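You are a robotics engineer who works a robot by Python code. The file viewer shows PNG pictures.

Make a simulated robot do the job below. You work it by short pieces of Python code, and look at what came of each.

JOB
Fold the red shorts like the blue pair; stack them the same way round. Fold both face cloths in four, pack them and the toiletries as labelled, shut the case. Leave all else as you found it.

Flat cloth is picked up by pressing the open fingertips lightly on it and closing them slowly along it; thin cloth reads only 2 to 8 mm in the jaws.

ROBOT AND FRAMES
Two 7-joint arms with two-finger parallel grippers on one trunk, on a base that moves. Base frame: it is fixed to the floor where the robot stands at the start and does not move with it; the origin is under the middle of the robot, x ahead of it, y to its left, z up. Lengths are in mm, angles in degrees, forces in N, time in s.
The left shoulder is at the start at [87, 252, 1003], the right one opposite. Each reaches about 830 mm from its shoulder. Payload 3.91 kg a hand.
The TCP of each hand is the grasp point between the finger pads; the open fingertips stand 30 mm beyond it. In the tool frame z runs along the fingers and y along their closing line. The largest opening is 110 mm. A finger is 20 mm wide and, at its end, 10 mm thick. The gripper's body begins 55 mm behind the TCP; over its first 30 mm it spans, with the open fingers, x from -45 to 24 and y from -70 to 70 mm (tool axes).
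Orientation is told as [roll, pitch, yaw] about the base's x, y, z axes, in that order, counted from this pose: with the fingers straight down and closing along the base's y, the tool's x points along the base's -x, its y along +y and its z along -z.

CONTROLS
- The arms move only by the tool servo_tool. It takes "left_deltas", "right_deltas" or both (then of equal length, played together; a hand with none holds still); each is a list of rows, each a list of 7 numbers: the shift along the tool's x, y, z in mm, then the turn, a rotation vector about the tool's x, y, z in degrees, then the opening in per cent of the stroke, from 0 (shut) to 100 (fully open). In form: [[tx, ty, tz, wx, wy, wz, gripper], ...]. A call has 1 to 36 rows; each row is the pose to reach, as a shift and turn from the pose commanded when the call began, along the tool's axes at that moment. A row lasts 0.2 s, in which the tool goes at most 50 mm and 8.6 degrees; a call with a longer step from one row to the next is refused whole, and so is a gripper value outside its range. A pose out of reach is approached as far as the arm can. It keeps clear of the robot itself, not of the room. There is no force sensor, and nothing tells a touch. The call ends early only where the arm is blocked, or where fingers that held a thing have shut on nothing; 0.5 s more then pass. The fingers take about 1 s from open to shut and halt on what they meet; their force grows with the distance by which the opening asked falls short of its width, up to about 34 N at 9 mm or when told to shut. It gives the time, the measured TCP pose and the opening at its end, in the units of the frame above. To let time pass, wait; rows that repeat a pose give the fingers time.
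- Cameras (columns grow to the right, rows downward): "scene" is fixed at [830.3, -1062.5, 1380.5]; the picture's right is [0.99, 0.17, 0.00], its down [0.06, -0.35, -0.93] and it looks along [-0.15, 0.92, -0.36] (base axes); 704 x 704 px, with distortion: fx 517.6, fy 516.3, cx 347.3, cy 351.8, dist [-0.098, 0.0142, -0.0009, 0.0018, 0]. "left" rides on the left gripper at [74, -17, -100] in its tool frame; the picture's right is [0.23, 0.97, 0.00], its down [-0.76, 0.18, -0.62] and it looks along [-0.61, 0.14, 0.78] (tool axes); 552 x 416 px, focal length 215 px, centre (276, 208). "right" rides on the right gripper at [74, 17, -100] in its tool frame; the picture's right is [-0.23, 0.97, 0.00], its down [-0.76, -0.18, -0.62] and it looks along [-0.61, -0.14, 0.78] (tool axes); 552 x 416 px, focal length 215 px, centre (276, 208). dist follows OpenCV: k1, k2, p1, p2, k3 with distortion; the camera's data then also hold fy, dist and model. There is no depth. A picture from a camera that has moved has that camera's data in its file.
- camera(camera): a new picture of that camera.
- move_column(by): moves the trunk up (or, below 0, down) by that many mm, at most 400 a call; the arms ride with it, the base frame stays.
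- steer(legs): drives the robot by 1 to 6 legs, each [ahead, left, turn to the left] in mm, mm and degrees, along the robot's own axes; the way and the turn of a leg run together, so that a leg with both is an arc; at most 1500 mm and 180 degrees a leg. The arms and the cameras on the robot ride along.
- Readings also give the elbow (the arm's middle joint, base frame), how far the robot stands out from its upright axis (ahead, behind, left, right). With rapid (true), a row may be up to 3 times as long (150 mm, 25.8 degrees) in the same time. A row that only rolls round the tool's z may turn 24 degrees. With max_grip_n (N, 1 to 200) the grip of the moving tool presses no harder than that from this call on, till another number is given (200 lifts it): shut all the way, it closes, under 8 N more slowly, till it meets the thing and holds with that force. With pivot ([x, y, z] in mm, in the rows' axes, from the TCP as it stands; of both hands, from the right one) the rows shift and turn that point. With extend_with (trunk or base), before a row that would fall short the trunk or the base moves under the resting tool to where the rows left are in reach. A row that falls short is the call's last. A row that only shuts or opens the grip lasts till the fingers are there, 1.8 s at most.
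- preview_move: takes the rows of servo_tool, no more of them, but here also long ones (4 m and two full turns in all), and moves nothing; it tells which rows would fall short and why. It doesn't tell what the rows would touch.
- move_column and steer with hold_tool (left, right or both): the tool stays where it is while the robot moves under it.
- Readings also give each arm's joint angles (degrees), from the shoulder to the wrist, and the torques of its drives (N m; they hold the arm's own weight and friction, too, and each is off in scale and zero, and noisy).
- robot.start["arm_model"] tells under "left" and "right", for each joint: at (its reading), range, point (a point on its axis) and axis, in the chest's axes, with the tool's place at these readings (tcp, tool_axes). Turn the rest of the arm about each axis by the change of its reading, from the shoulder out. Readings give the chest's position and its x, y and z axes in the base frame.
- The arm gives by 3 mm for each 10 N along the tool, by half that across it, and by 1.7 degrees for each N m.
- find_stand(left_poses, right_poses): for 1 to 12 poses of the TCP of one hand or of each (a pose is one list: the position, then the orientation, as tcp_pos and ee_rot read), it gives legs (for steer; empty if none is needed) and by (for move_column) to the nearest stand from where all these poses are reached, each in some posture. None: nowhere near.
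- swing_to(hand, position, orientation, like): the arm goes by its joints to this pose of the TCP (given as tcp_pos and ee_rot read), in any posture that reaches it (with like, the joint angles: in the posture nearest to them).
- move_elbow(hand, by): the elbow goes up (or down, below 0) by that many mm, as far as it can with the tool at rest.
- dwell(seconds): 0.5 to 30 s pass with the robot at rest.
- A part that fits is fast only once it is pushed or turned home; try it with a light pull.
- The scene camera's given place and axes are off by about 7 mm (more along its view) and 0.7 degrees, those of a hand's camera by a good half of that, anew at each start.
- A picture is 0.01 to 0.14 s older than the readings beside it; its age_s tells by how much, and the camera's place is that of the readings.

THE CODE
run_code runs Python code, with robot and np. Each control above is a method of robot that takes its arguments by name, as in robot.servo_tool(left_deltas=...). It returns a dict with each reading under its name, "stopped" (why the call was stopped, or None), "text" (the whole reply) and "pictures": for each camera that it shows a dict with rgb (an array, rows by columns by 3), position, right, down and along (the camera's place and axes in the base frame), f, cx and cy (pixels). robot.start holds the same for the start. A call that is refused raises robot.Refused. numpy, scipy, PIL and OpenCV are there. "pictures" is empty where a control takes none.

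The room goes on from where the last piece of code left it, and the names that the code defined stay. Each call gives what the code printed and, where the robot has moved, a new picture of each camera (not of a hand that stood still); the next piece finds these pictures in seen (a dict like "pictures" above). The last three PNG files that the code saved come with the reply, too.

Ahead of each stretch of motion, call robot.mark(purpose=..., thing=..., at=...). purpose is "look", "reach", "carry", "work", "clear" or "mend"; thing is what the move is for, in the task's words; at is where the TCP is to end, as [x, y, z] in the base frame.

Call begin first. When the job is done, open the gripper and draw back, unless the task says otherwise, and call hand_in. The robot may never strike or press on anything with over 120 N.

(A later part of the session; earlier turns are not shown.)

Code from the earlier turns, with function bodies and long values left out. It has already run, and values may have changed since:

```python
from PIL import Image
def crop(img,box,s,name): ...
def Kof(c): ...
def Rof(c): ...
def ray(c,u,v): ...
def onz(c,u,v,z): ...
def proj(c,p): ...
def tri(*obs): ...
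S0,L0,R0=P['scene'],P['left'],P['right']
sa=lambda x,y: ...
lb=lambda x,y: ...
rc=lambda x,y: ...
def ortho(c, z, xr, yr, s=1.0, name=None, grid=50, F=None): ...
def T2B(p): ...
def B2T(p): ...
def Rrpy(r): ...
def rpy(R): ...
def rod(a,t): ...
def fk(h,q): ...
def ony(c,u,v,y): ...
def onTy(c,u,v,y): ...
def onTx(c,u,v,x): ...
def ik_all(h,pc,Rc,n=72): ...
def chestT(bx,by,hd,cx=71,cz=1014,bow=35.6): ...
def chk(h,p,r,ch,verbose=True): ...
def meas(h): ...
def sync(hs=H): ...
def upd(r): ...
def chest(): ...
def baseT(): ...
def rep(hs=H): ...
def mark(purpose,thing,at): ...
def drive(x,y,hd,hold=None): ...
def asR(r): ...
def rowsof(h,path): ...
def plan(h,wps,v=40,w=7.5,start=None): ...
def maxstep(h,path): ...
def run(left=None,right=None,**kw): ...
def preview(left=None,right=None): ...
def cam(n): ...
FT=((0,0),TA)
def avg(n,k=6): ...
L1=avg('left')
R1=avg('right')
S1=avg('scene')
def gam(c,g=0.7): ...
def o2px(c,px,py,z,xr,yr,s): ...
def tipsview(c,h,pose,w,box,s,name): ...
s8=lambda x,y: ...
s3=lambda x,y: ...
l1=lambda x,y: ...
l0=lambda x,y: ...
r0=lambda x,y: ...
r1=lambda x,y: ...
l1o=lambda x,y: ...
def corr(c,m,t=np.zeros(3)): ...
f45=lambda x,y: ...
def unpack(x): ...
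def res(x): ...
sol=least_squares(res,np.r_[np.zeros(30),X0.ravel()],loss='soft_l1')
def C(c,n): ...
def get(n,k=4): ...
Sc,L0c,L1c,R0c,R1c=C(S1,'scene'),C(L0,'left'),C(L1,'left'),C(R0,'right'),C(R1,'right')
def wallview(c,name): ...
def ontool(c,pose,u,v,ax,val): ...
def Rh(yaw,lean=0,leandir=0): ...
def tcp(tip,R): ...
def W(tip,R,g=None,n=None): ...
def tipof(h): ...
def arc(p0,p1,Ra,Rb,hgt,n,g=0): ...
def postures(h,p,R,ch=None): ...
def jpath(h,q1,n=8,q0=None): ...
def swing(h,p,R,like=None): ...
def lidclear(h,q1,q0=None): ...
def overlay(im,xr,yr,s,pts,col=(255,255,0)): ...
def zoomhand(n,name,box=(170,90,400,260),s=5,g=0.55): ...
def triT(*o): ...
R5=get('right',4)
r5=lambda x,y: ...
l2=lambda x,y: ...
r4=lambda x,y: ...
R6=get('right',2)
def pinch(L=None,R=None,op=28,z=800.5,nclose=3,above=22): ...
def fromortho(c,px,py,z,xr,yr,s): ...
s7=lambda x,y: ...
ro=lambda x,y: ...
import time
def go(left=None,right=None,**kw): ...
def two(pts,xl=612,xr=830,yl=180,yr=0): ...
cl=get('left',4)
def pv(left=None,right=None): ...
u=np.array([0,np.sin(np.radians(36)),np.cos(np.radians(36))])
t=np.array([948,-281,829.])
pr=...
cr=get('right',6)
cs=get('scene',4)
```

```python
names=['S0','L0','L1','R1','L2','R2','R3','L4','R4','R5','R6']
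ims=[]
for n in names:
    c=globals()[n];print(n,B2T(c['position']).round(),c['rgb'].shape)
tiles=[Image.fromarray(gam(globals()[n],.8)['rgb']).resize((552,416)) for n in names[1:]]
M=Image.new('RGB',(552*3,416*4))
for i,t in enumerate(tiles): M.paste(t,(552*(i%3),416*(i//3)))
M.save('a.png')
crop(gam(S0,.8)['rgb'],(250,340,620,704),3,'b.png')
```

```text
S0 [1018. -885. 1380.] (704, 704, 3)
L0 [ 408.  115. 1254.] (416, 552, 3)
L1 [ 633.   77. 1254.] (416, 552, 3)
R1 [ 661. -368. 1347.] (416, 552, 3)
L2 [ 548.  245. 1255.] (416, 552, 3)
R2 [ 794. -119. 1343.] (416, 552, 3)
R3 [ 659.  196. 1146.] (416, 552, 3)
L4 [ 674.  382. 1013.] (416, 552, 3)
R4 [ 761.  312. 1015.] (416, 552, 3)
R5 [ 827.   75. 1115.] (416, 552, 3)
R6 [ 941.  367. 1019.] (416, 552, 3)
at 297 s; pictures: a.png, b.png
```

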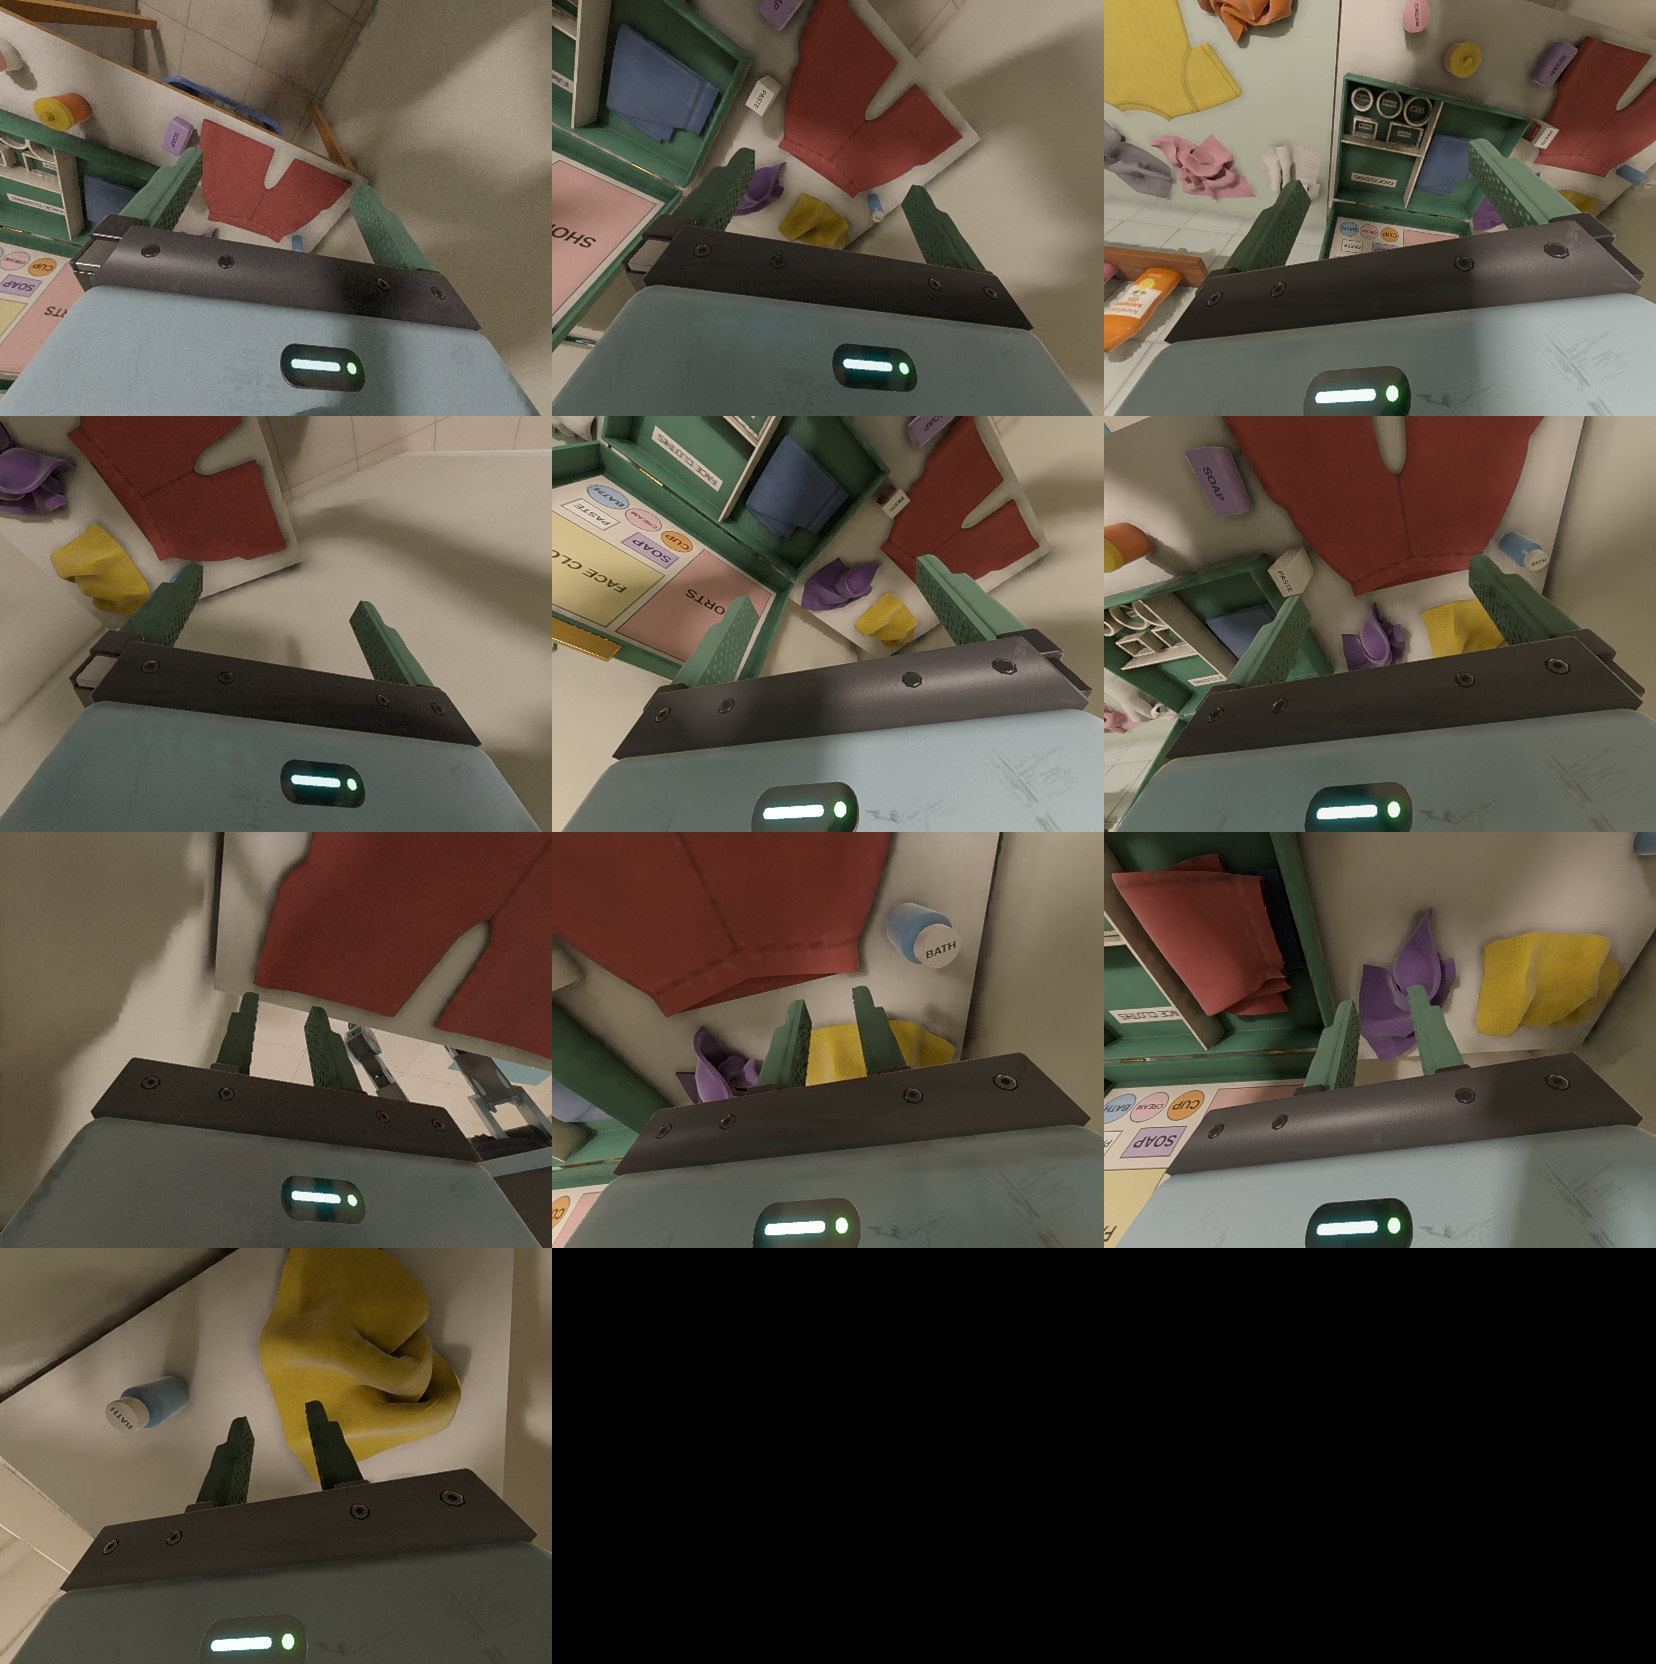

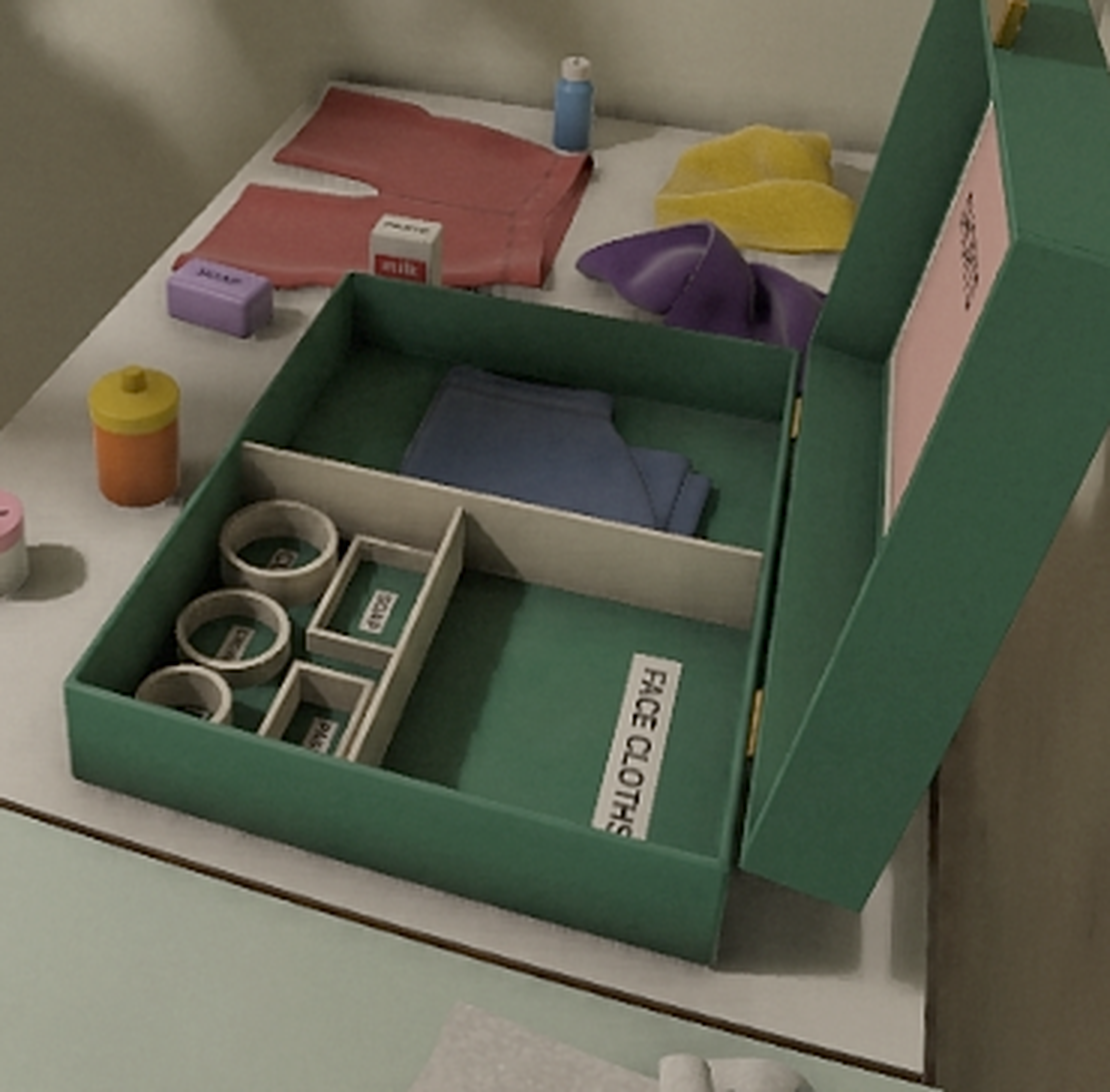

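```python
mark('reach','second face cloth',[945,-490,880])
pr=plan('right',[W([940,-450,950],Rh(-55),28,6),W([945,-490,885],Rh(-90),28,5)])
go(None,pr);rep(['right'])
cr=get('right',10);cs=get('scene',8);cl=get('left',10)
crop(gam(cr,.8)['rgb'],(180,60,552,260),3,'a.png')
crop(gam(cl,.6)['rgb'],(0,0,200,140),5.5,'b.png')
crop(gam(cs,.8)['rgb'],(40,590,220,704),6,'c.png')
```

```text
right T [ 944.1 -490.   915.1] [ -0.1   0.1 -90.1] w 28.0 err [-0.9  0.   0.1] elbow [ 658. -604. 1122.] q [116.  64. -92.  81. -90.  87. -63.]
base [ 330.9 -117.5   10. ] t 300.0
Traceback (most recent call last):
  File "code113", line 4, in <module>
    cr=get('right',10);cs=get('scene',8);cl=get('left',10)
  File "code12", line 3, in get
    def get(n,k=4): return C(avg(n,k),n)
                           ~^^^^^^^^^^^^
  File "code12", line 2, in C
    def C(c,n): return corr(c,M[n])
                              ~^^^
TypeError: 'Image' object is not subscriptable
at 300 s; pictures: scene, right
```

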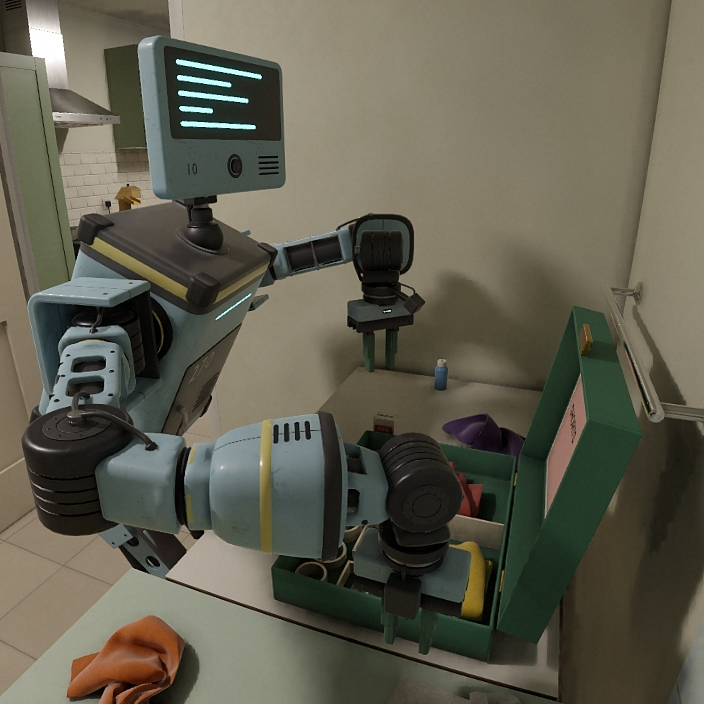

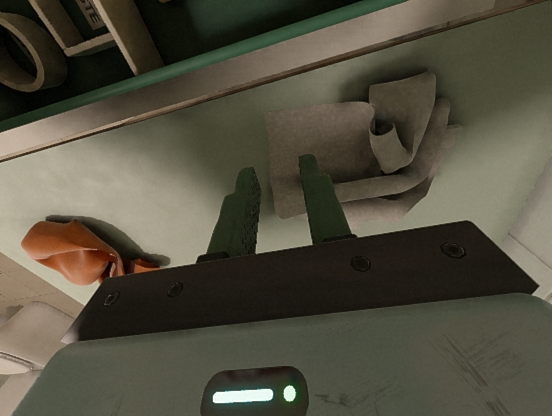

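```python
M=dict(zip(('scene','left','right'),np.array(sol['x'][:18]).reshape(3,6)));MCAL={k:v.copy() for k,v in M.items()}
def C(c,n): return corr(c,MCAL[n])
print(C(S1,'scene')['position'],cs['position'],C(R1,'right')['position'],R1c['position'],C(L1,'left')['along'],L1c['along'])
cr=get('right',10);cs=get('scene',8);cl=get('left',10)
crop(gam(cr,.7)['rgb'],(240,55,480,235),4.5,'a.png')
crop(gam(cl,.55)['rgb'],(0,0,200,140),5.5,'b.png')
crop(gam(cs,.8)['rgb'],(40,590,220,704),6,'c.png')
```

```text
[  834.7 -1071.9  1385.1] [  834.7 -1071.9  1385.1] [ 582.1 -487.1 1342.9] [ 582.1 -487.1 1342.9] [ 0.5  0.3 -0.8] [ 0.5  0.3 -0.8]
at 300 s; pictures: a.png, b.png, c.png
```

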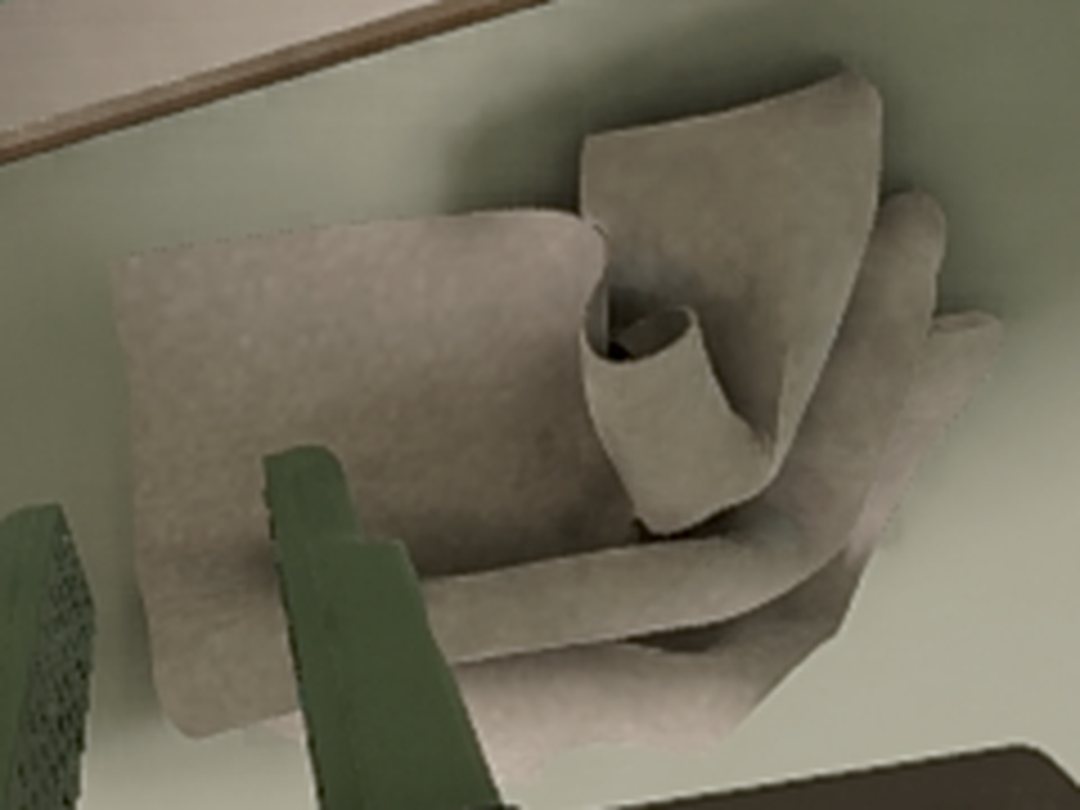

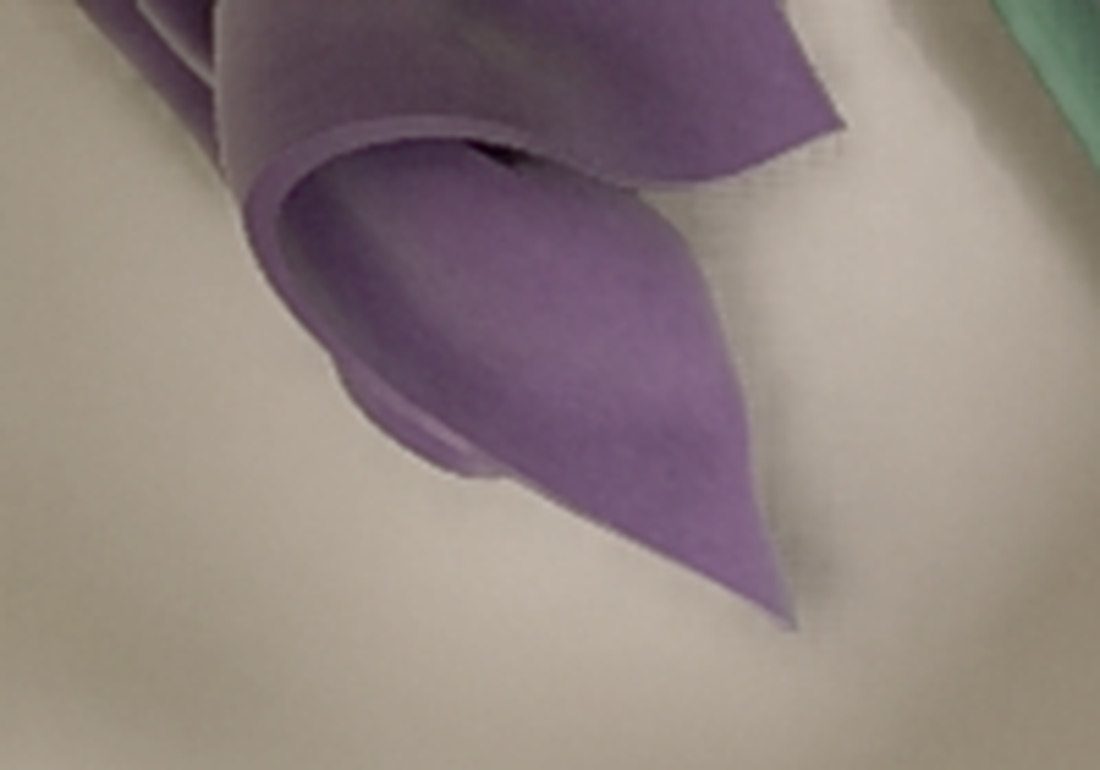

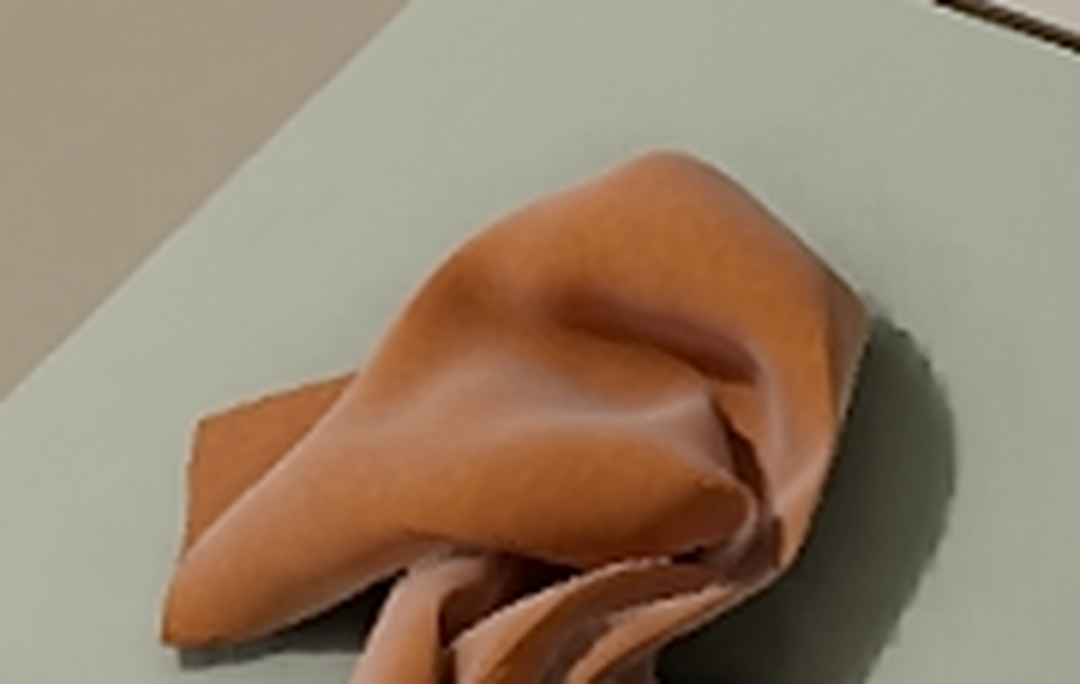

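```python
crop(gam(R5,.65)['rgb'],(230,60,540,240),3.5,'a.png')
A_=gam(S0,.6)['rgb'][395:470,430:535];B_=gam(cs,.6)['rgb'][395:470,430:535]
crop(np.vstack([A_,B_]),(0,0,105,150),8,'b.png')
crop(gam(R6,.7)['rgb'],(240,0,500,250),4,'c.png')
```

```text
at 300 s; pictures: a.png, b.png, c.png
```

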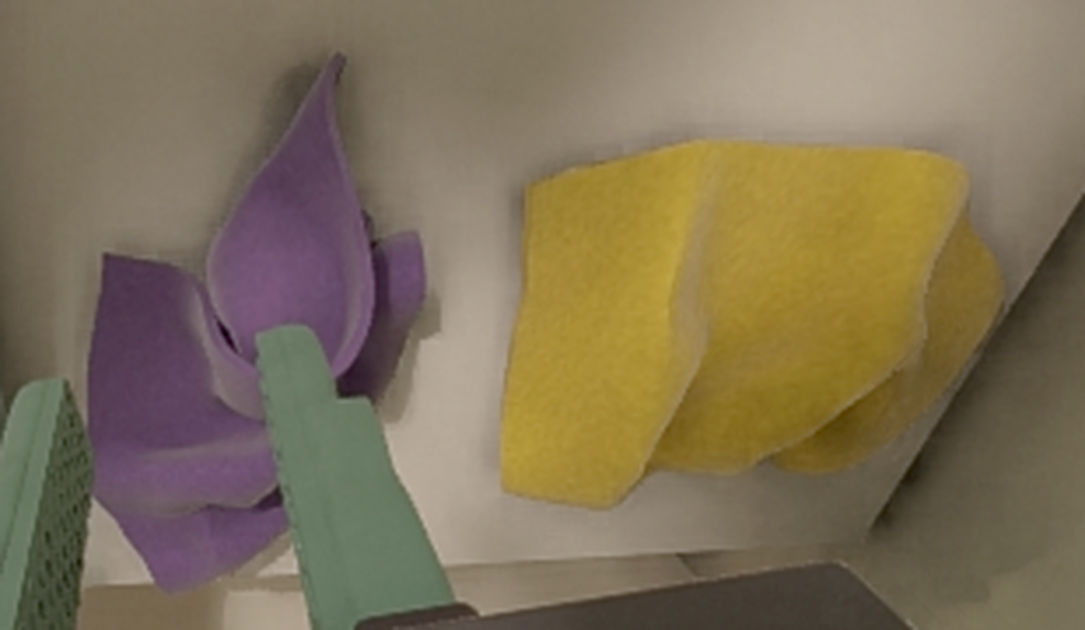

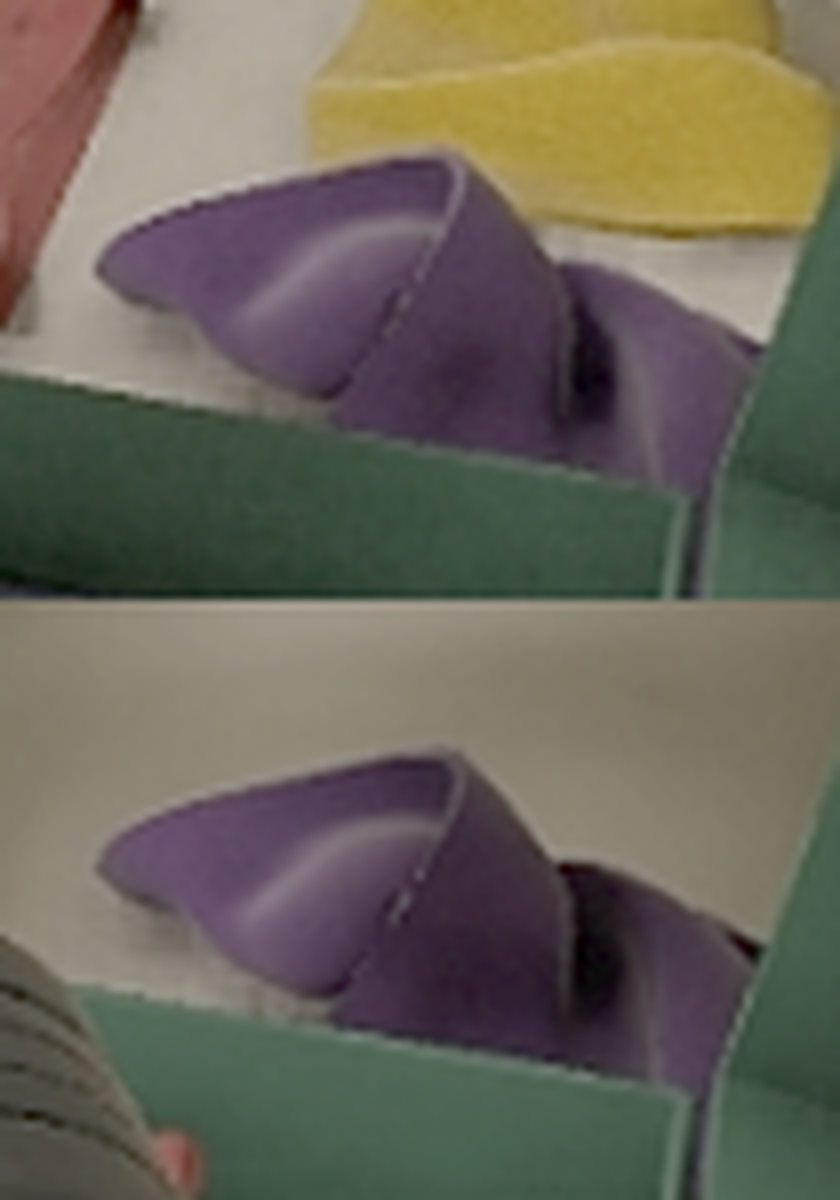

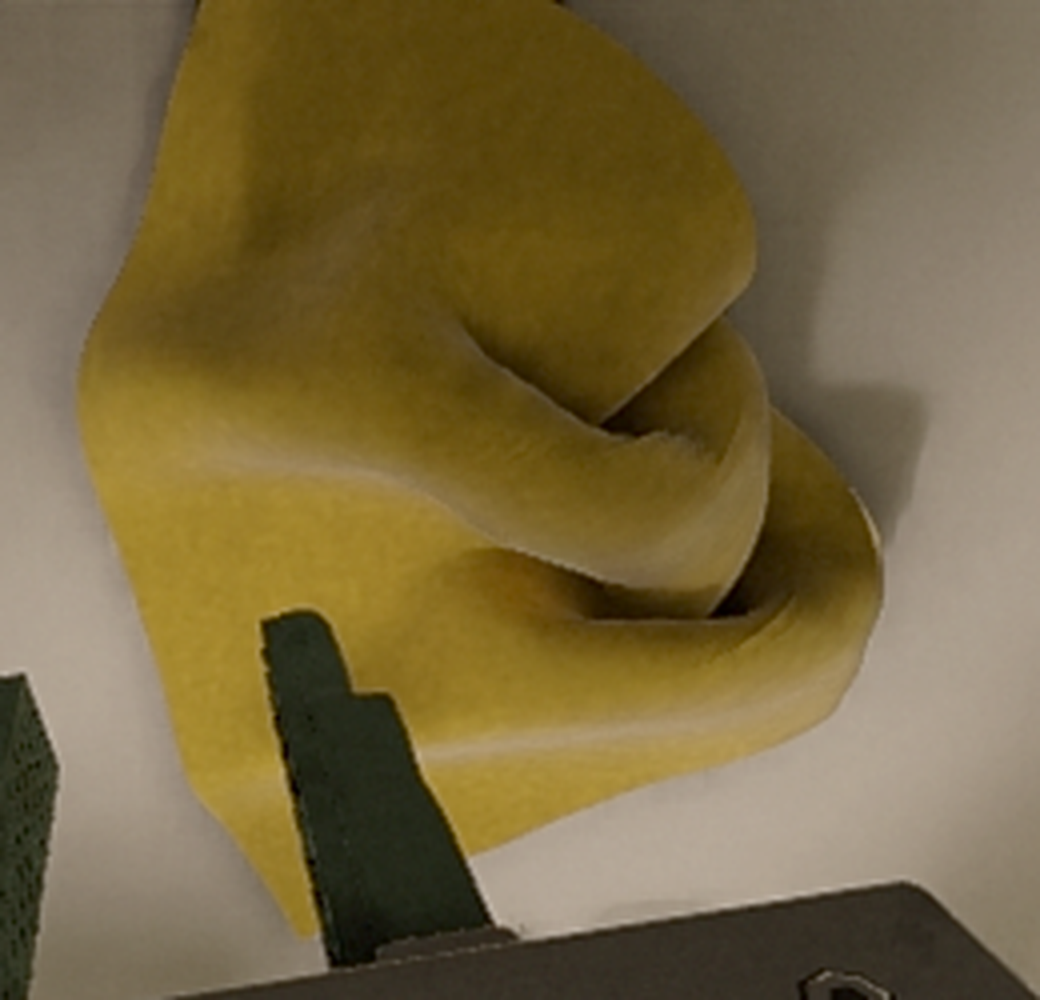

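```python
r5=lambda x,y:(R5,230+x/3.5,60+y/3.5); l_=lambda x,y:(cl,x/5.5,y/5.5); s_=lambda x,y:(S0c,430+x/8,395+y/8)
S0c=cs
print('P1',triT(l_(795,628),s_(97,268),r5(340,55)))
print('P2',triT(l_(845,127),r5(105,255)))
print('arch',triT(l_(250,200),s_(450,150),r5(365,330)))
# upper edge: epipolar matches between scene and R5
for q in[(130,235),(190,205),(280,178),(370,160)]:
    best=min([(triT(s_(*q),r5(*p))[1][0],p) for p in[(336,y) for y in range(70,130,5)]+[(338+(y-130)*.27,y) for y in range(130,260,5)]+[(371,y) for y in range(260,320,5)]])
    print(q,best,triT(s_(*q),r5(*best[1]))[0])
ortho(gam(R5,.6),803,(830,1140),(-30,220),3.5,'a.png',F=FT)
print(B2T(onz(*r5(105,255),803)),B2T(onz(*r5(180,265),803)),B2T(onz(*r5(90,370),803)))
```

```text
P1 (array([865., 135., 805.]), [4.0, 0.9, 3.6])
P2 (array([929.,  42., 803.]), [5.1, 5.1])
arch (array([958., 137., 852.]), [8.8, 3.9, 7.5])
(130, 235) (0.2, (336, 80)) [875. 131. 818.]
(190, 205) (0.2, (340.7, 140)) [891. 131. 830.]
(280, 178) (0.2, (360.95, 215)) [914. 139. 839.]
(370, 160) (0.0, (371, 285)) [937. 143. 846.]
[934.2  42.9 803. ] [940.5  73.7 803. ] [986.3  29.9 803. ]
at 300 s; pictures: a.png
```

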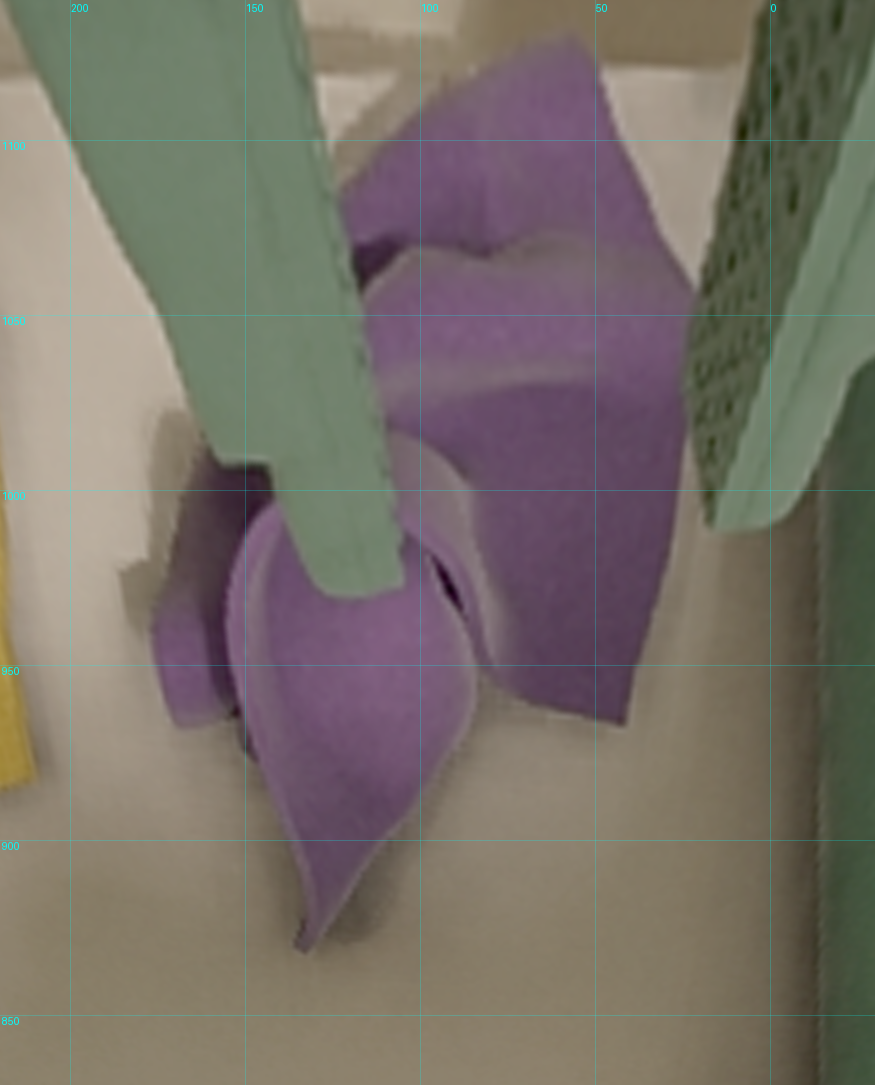

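```python
mark('reach','purple face cloth',[884,130,808])
RL=Rh(180,25,180)
pl=plan('left',[W([830,90,950],Rh(165,15,180),30,5),W([862,131,858],RL,30,4)])
go(pl);rep(['left'])
cl=get('left',8);cs=get('scene',6)
crop(gam(cl,.6)['rgb'],(130,0,430,230),3.6,'a.png');crop(gam(cs,.6)['rgb'],(410,370,530,460),8,'b.png')
```

```text
left T [849.4 131.5 884.8] [ -0.3  25.1 180. ] w 31.2 err [ 0.1  0.5 -0.4] elbow [ 591.  377. 1112.] q [ 115.   40. -100.  109. -118.   69.   66.]
base [ 330.9 -117.5   10. ] t 302.1
at 302 s; pictures: scene, left, a.png, b.png
```

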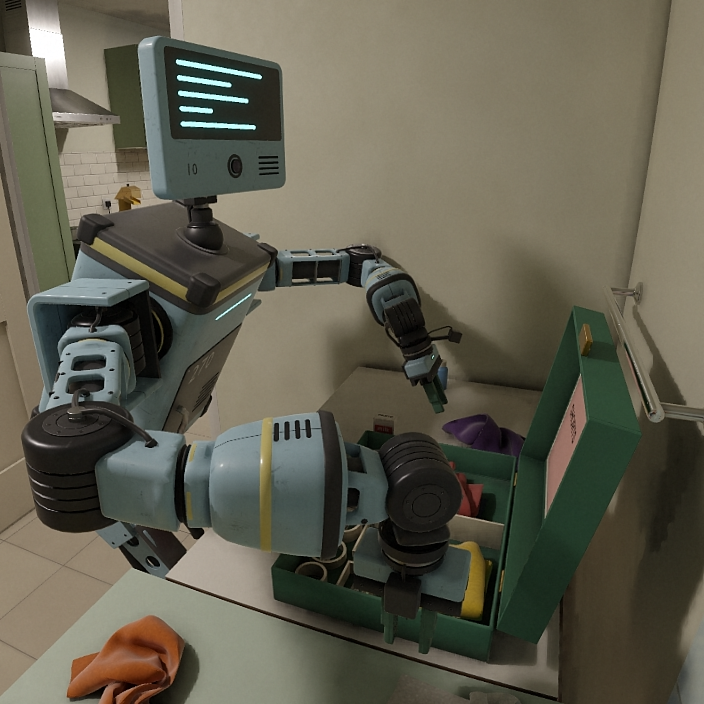

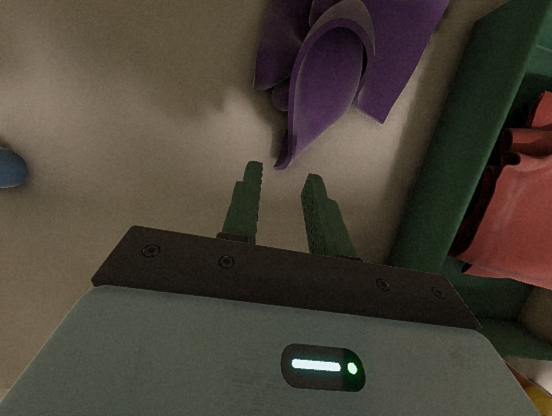

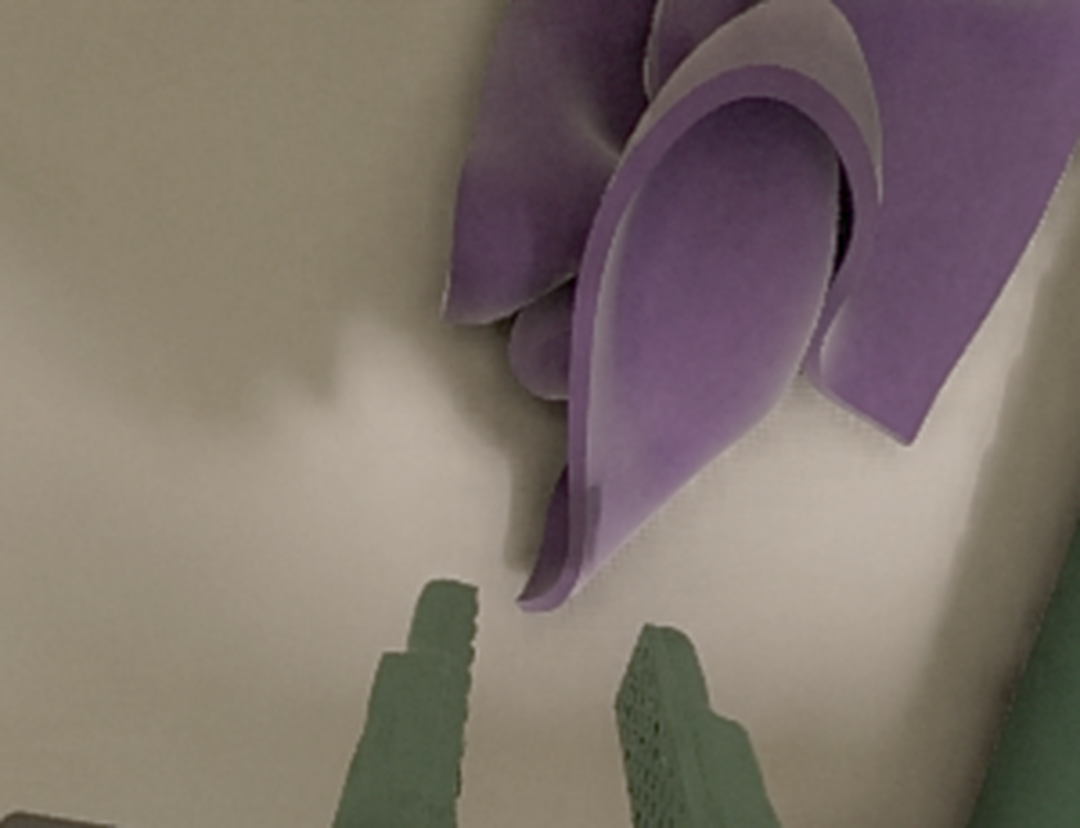

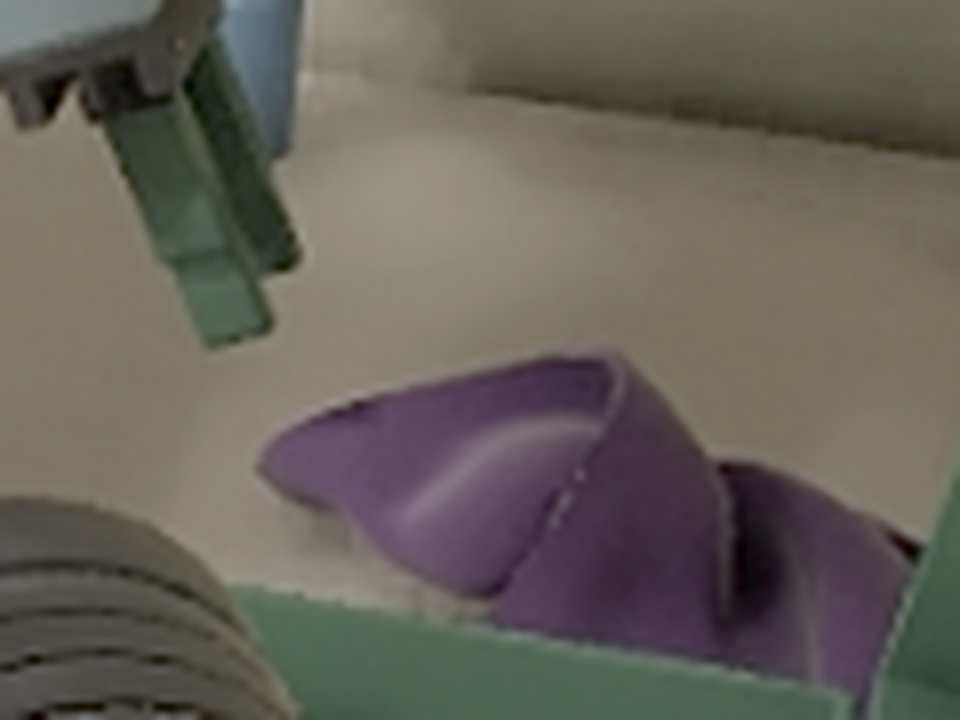

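```python
go(plan('left',[W([883,129,809],RL,28,4)]));print(tipof('left'))
cl=get('left',3);crop(gam(cl,.6)['rgb'],(130,0,430,230),3.6,'a.png')
if np.linalg.norm(tipof('left')-[883,129,809])<4:
    run(plan('left',[W([883,129,809],RL,0,3)]));rep(['left'])
    cl=get('left',4);crop(gam(cl,.6)['rgb'],(130,0,430,230),3.6,'b.png')
cs=get('scene',6);crop(gam(cs,.6)['rgb'],(410,370,530,460),8,'c.png')
```

```text
[882.6 129.5 809.1]
left T [870.  129.1 836.3] [ -0.2  25.1 180. ] w 3.2 err [-0.4  0.1  0.1] elbow [ 602.  361. 1089.] q [ 111.   36. -102.  101. -122.   64.   65.]
base [ 330.9 -117.5   10. ] t 309.2
at 309 s; pictures: scene, left, a.png, b.png, c.png
```

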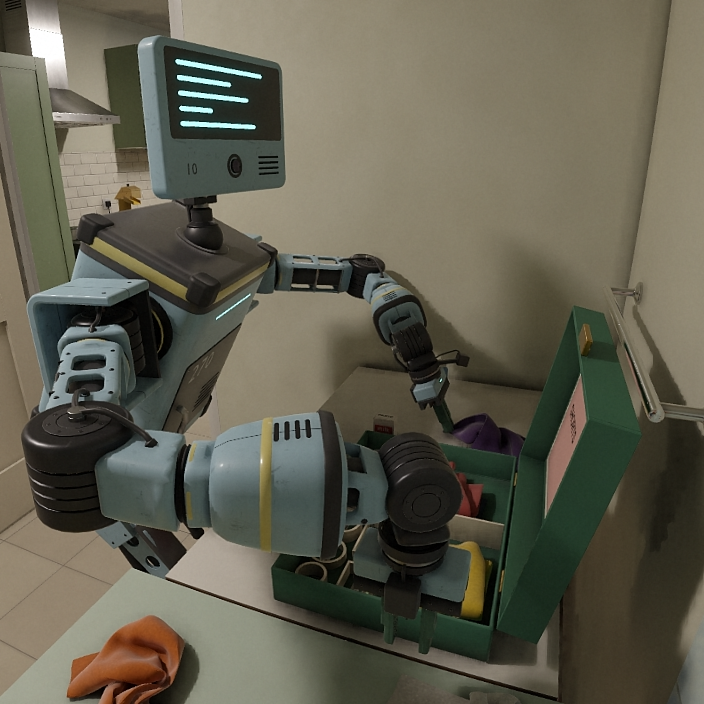

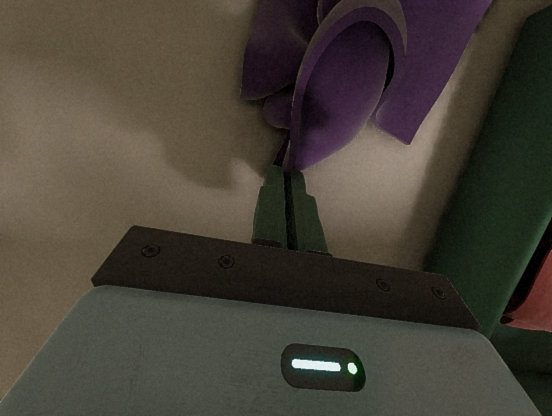

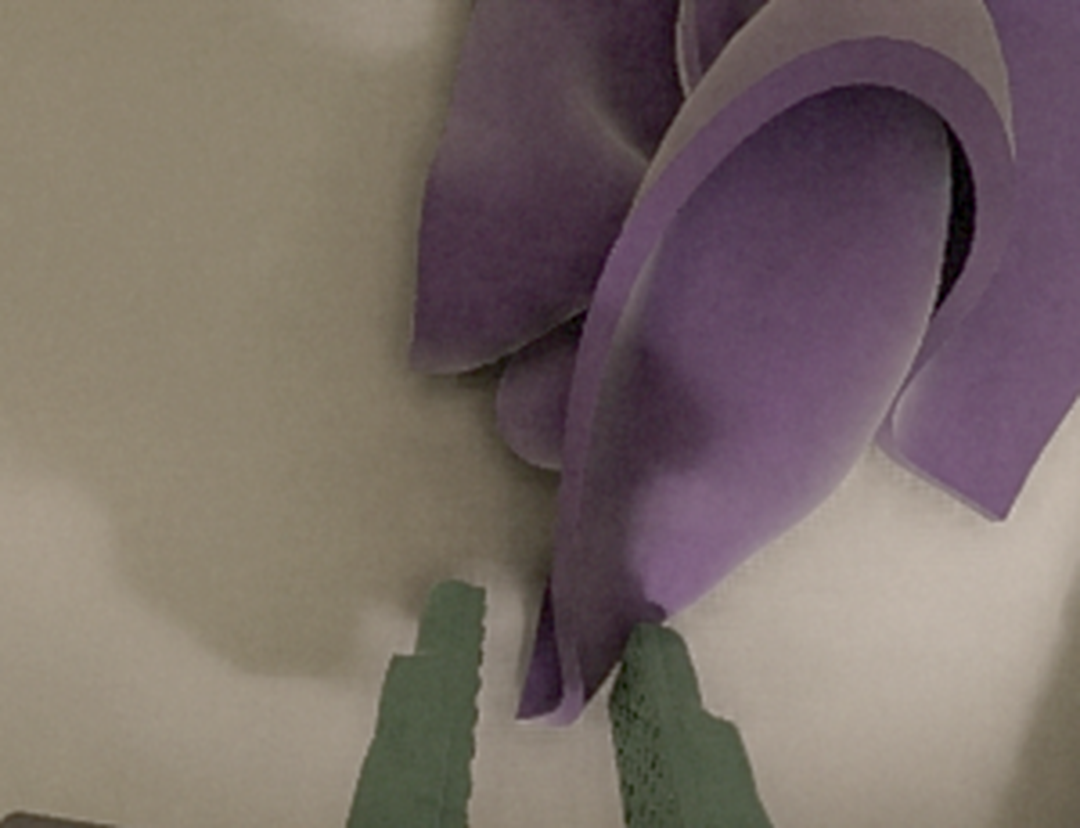

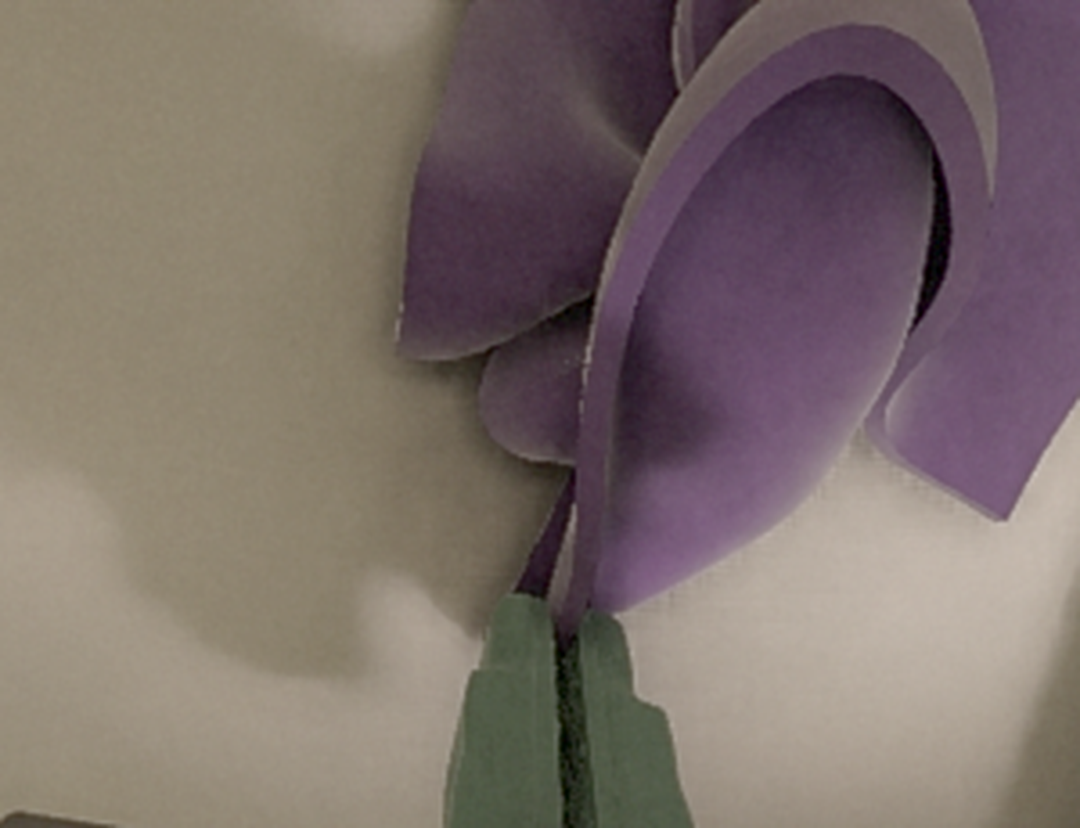

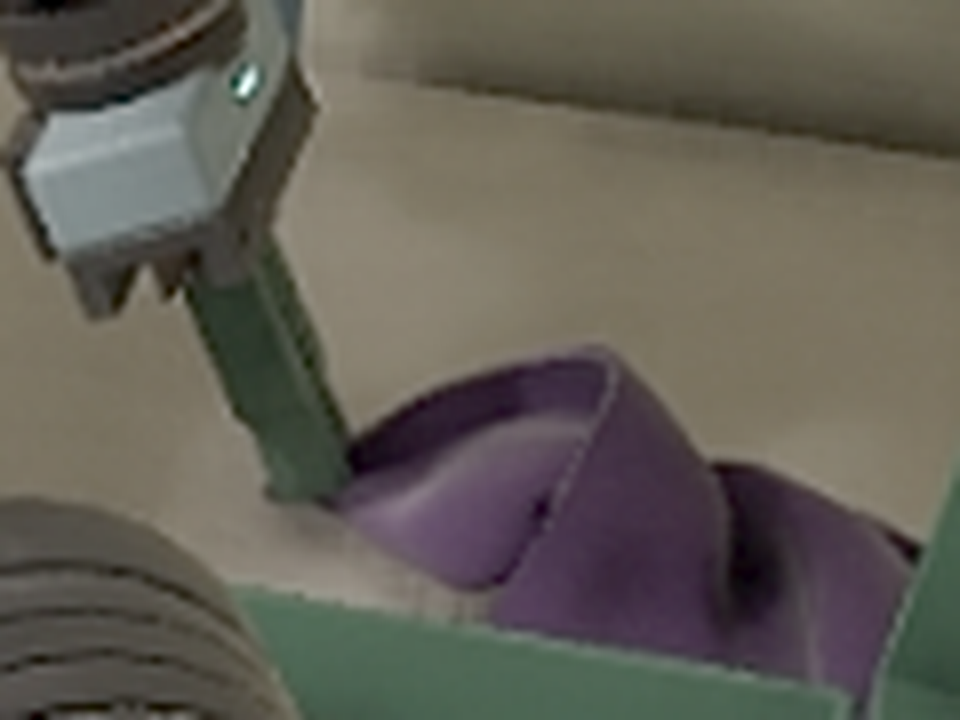

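```python
mark('reach','purple face cloth',[925,55,890])
pl=plan('left',[W([865,126,835],Rh(180,22,180),0,3),W([765,112,865],Rh(176,0,180),0,7)])
pr=plan('right',[W([935,-460,960],Rh(-90),28,2),W([915,-250,985],Rh(-90),28,5),W([915,-50,965],Rh(-92),28,5),W([920,40,905],Rh(-95),28,4)])
go(pl,pr);rep();time.sleep(.5)
cl=get('left',4);cr=get('right',6);cs=get('scene',4)
crop(gam(cr,.6)['rgb'],(60,0,500,250),2.5,'a.png');ortho(gam(cr,.6),804,(780,1100),(-30,220),3.5,'b.png',F=FT);crop(gam(cs,.6)['rgb'],(370,370,530,470),6,'c.png')
```

```text
left T [764.6 112.2 895.3] [ -0.2  -0.1 176.1] w 3.2 err [-0.4  0.2  0.3] elbow [ 599.  368. 1127.] q [118.  38. -98. 110. -92.  83.  59.]
right T [918.9  40.4 934.8] [  0.1   0.  -95.1] w 28.0 err [-1.1  0.4 -0.2] elbow [ 741. -213. 1129.] q [118. -10. -92.  41. -88.  89. -24.]
base [ 330.9 -117.5   10. ] t 313.4
at 313 s; pictures: scene, right, left, a.png, b.png, c.png
```

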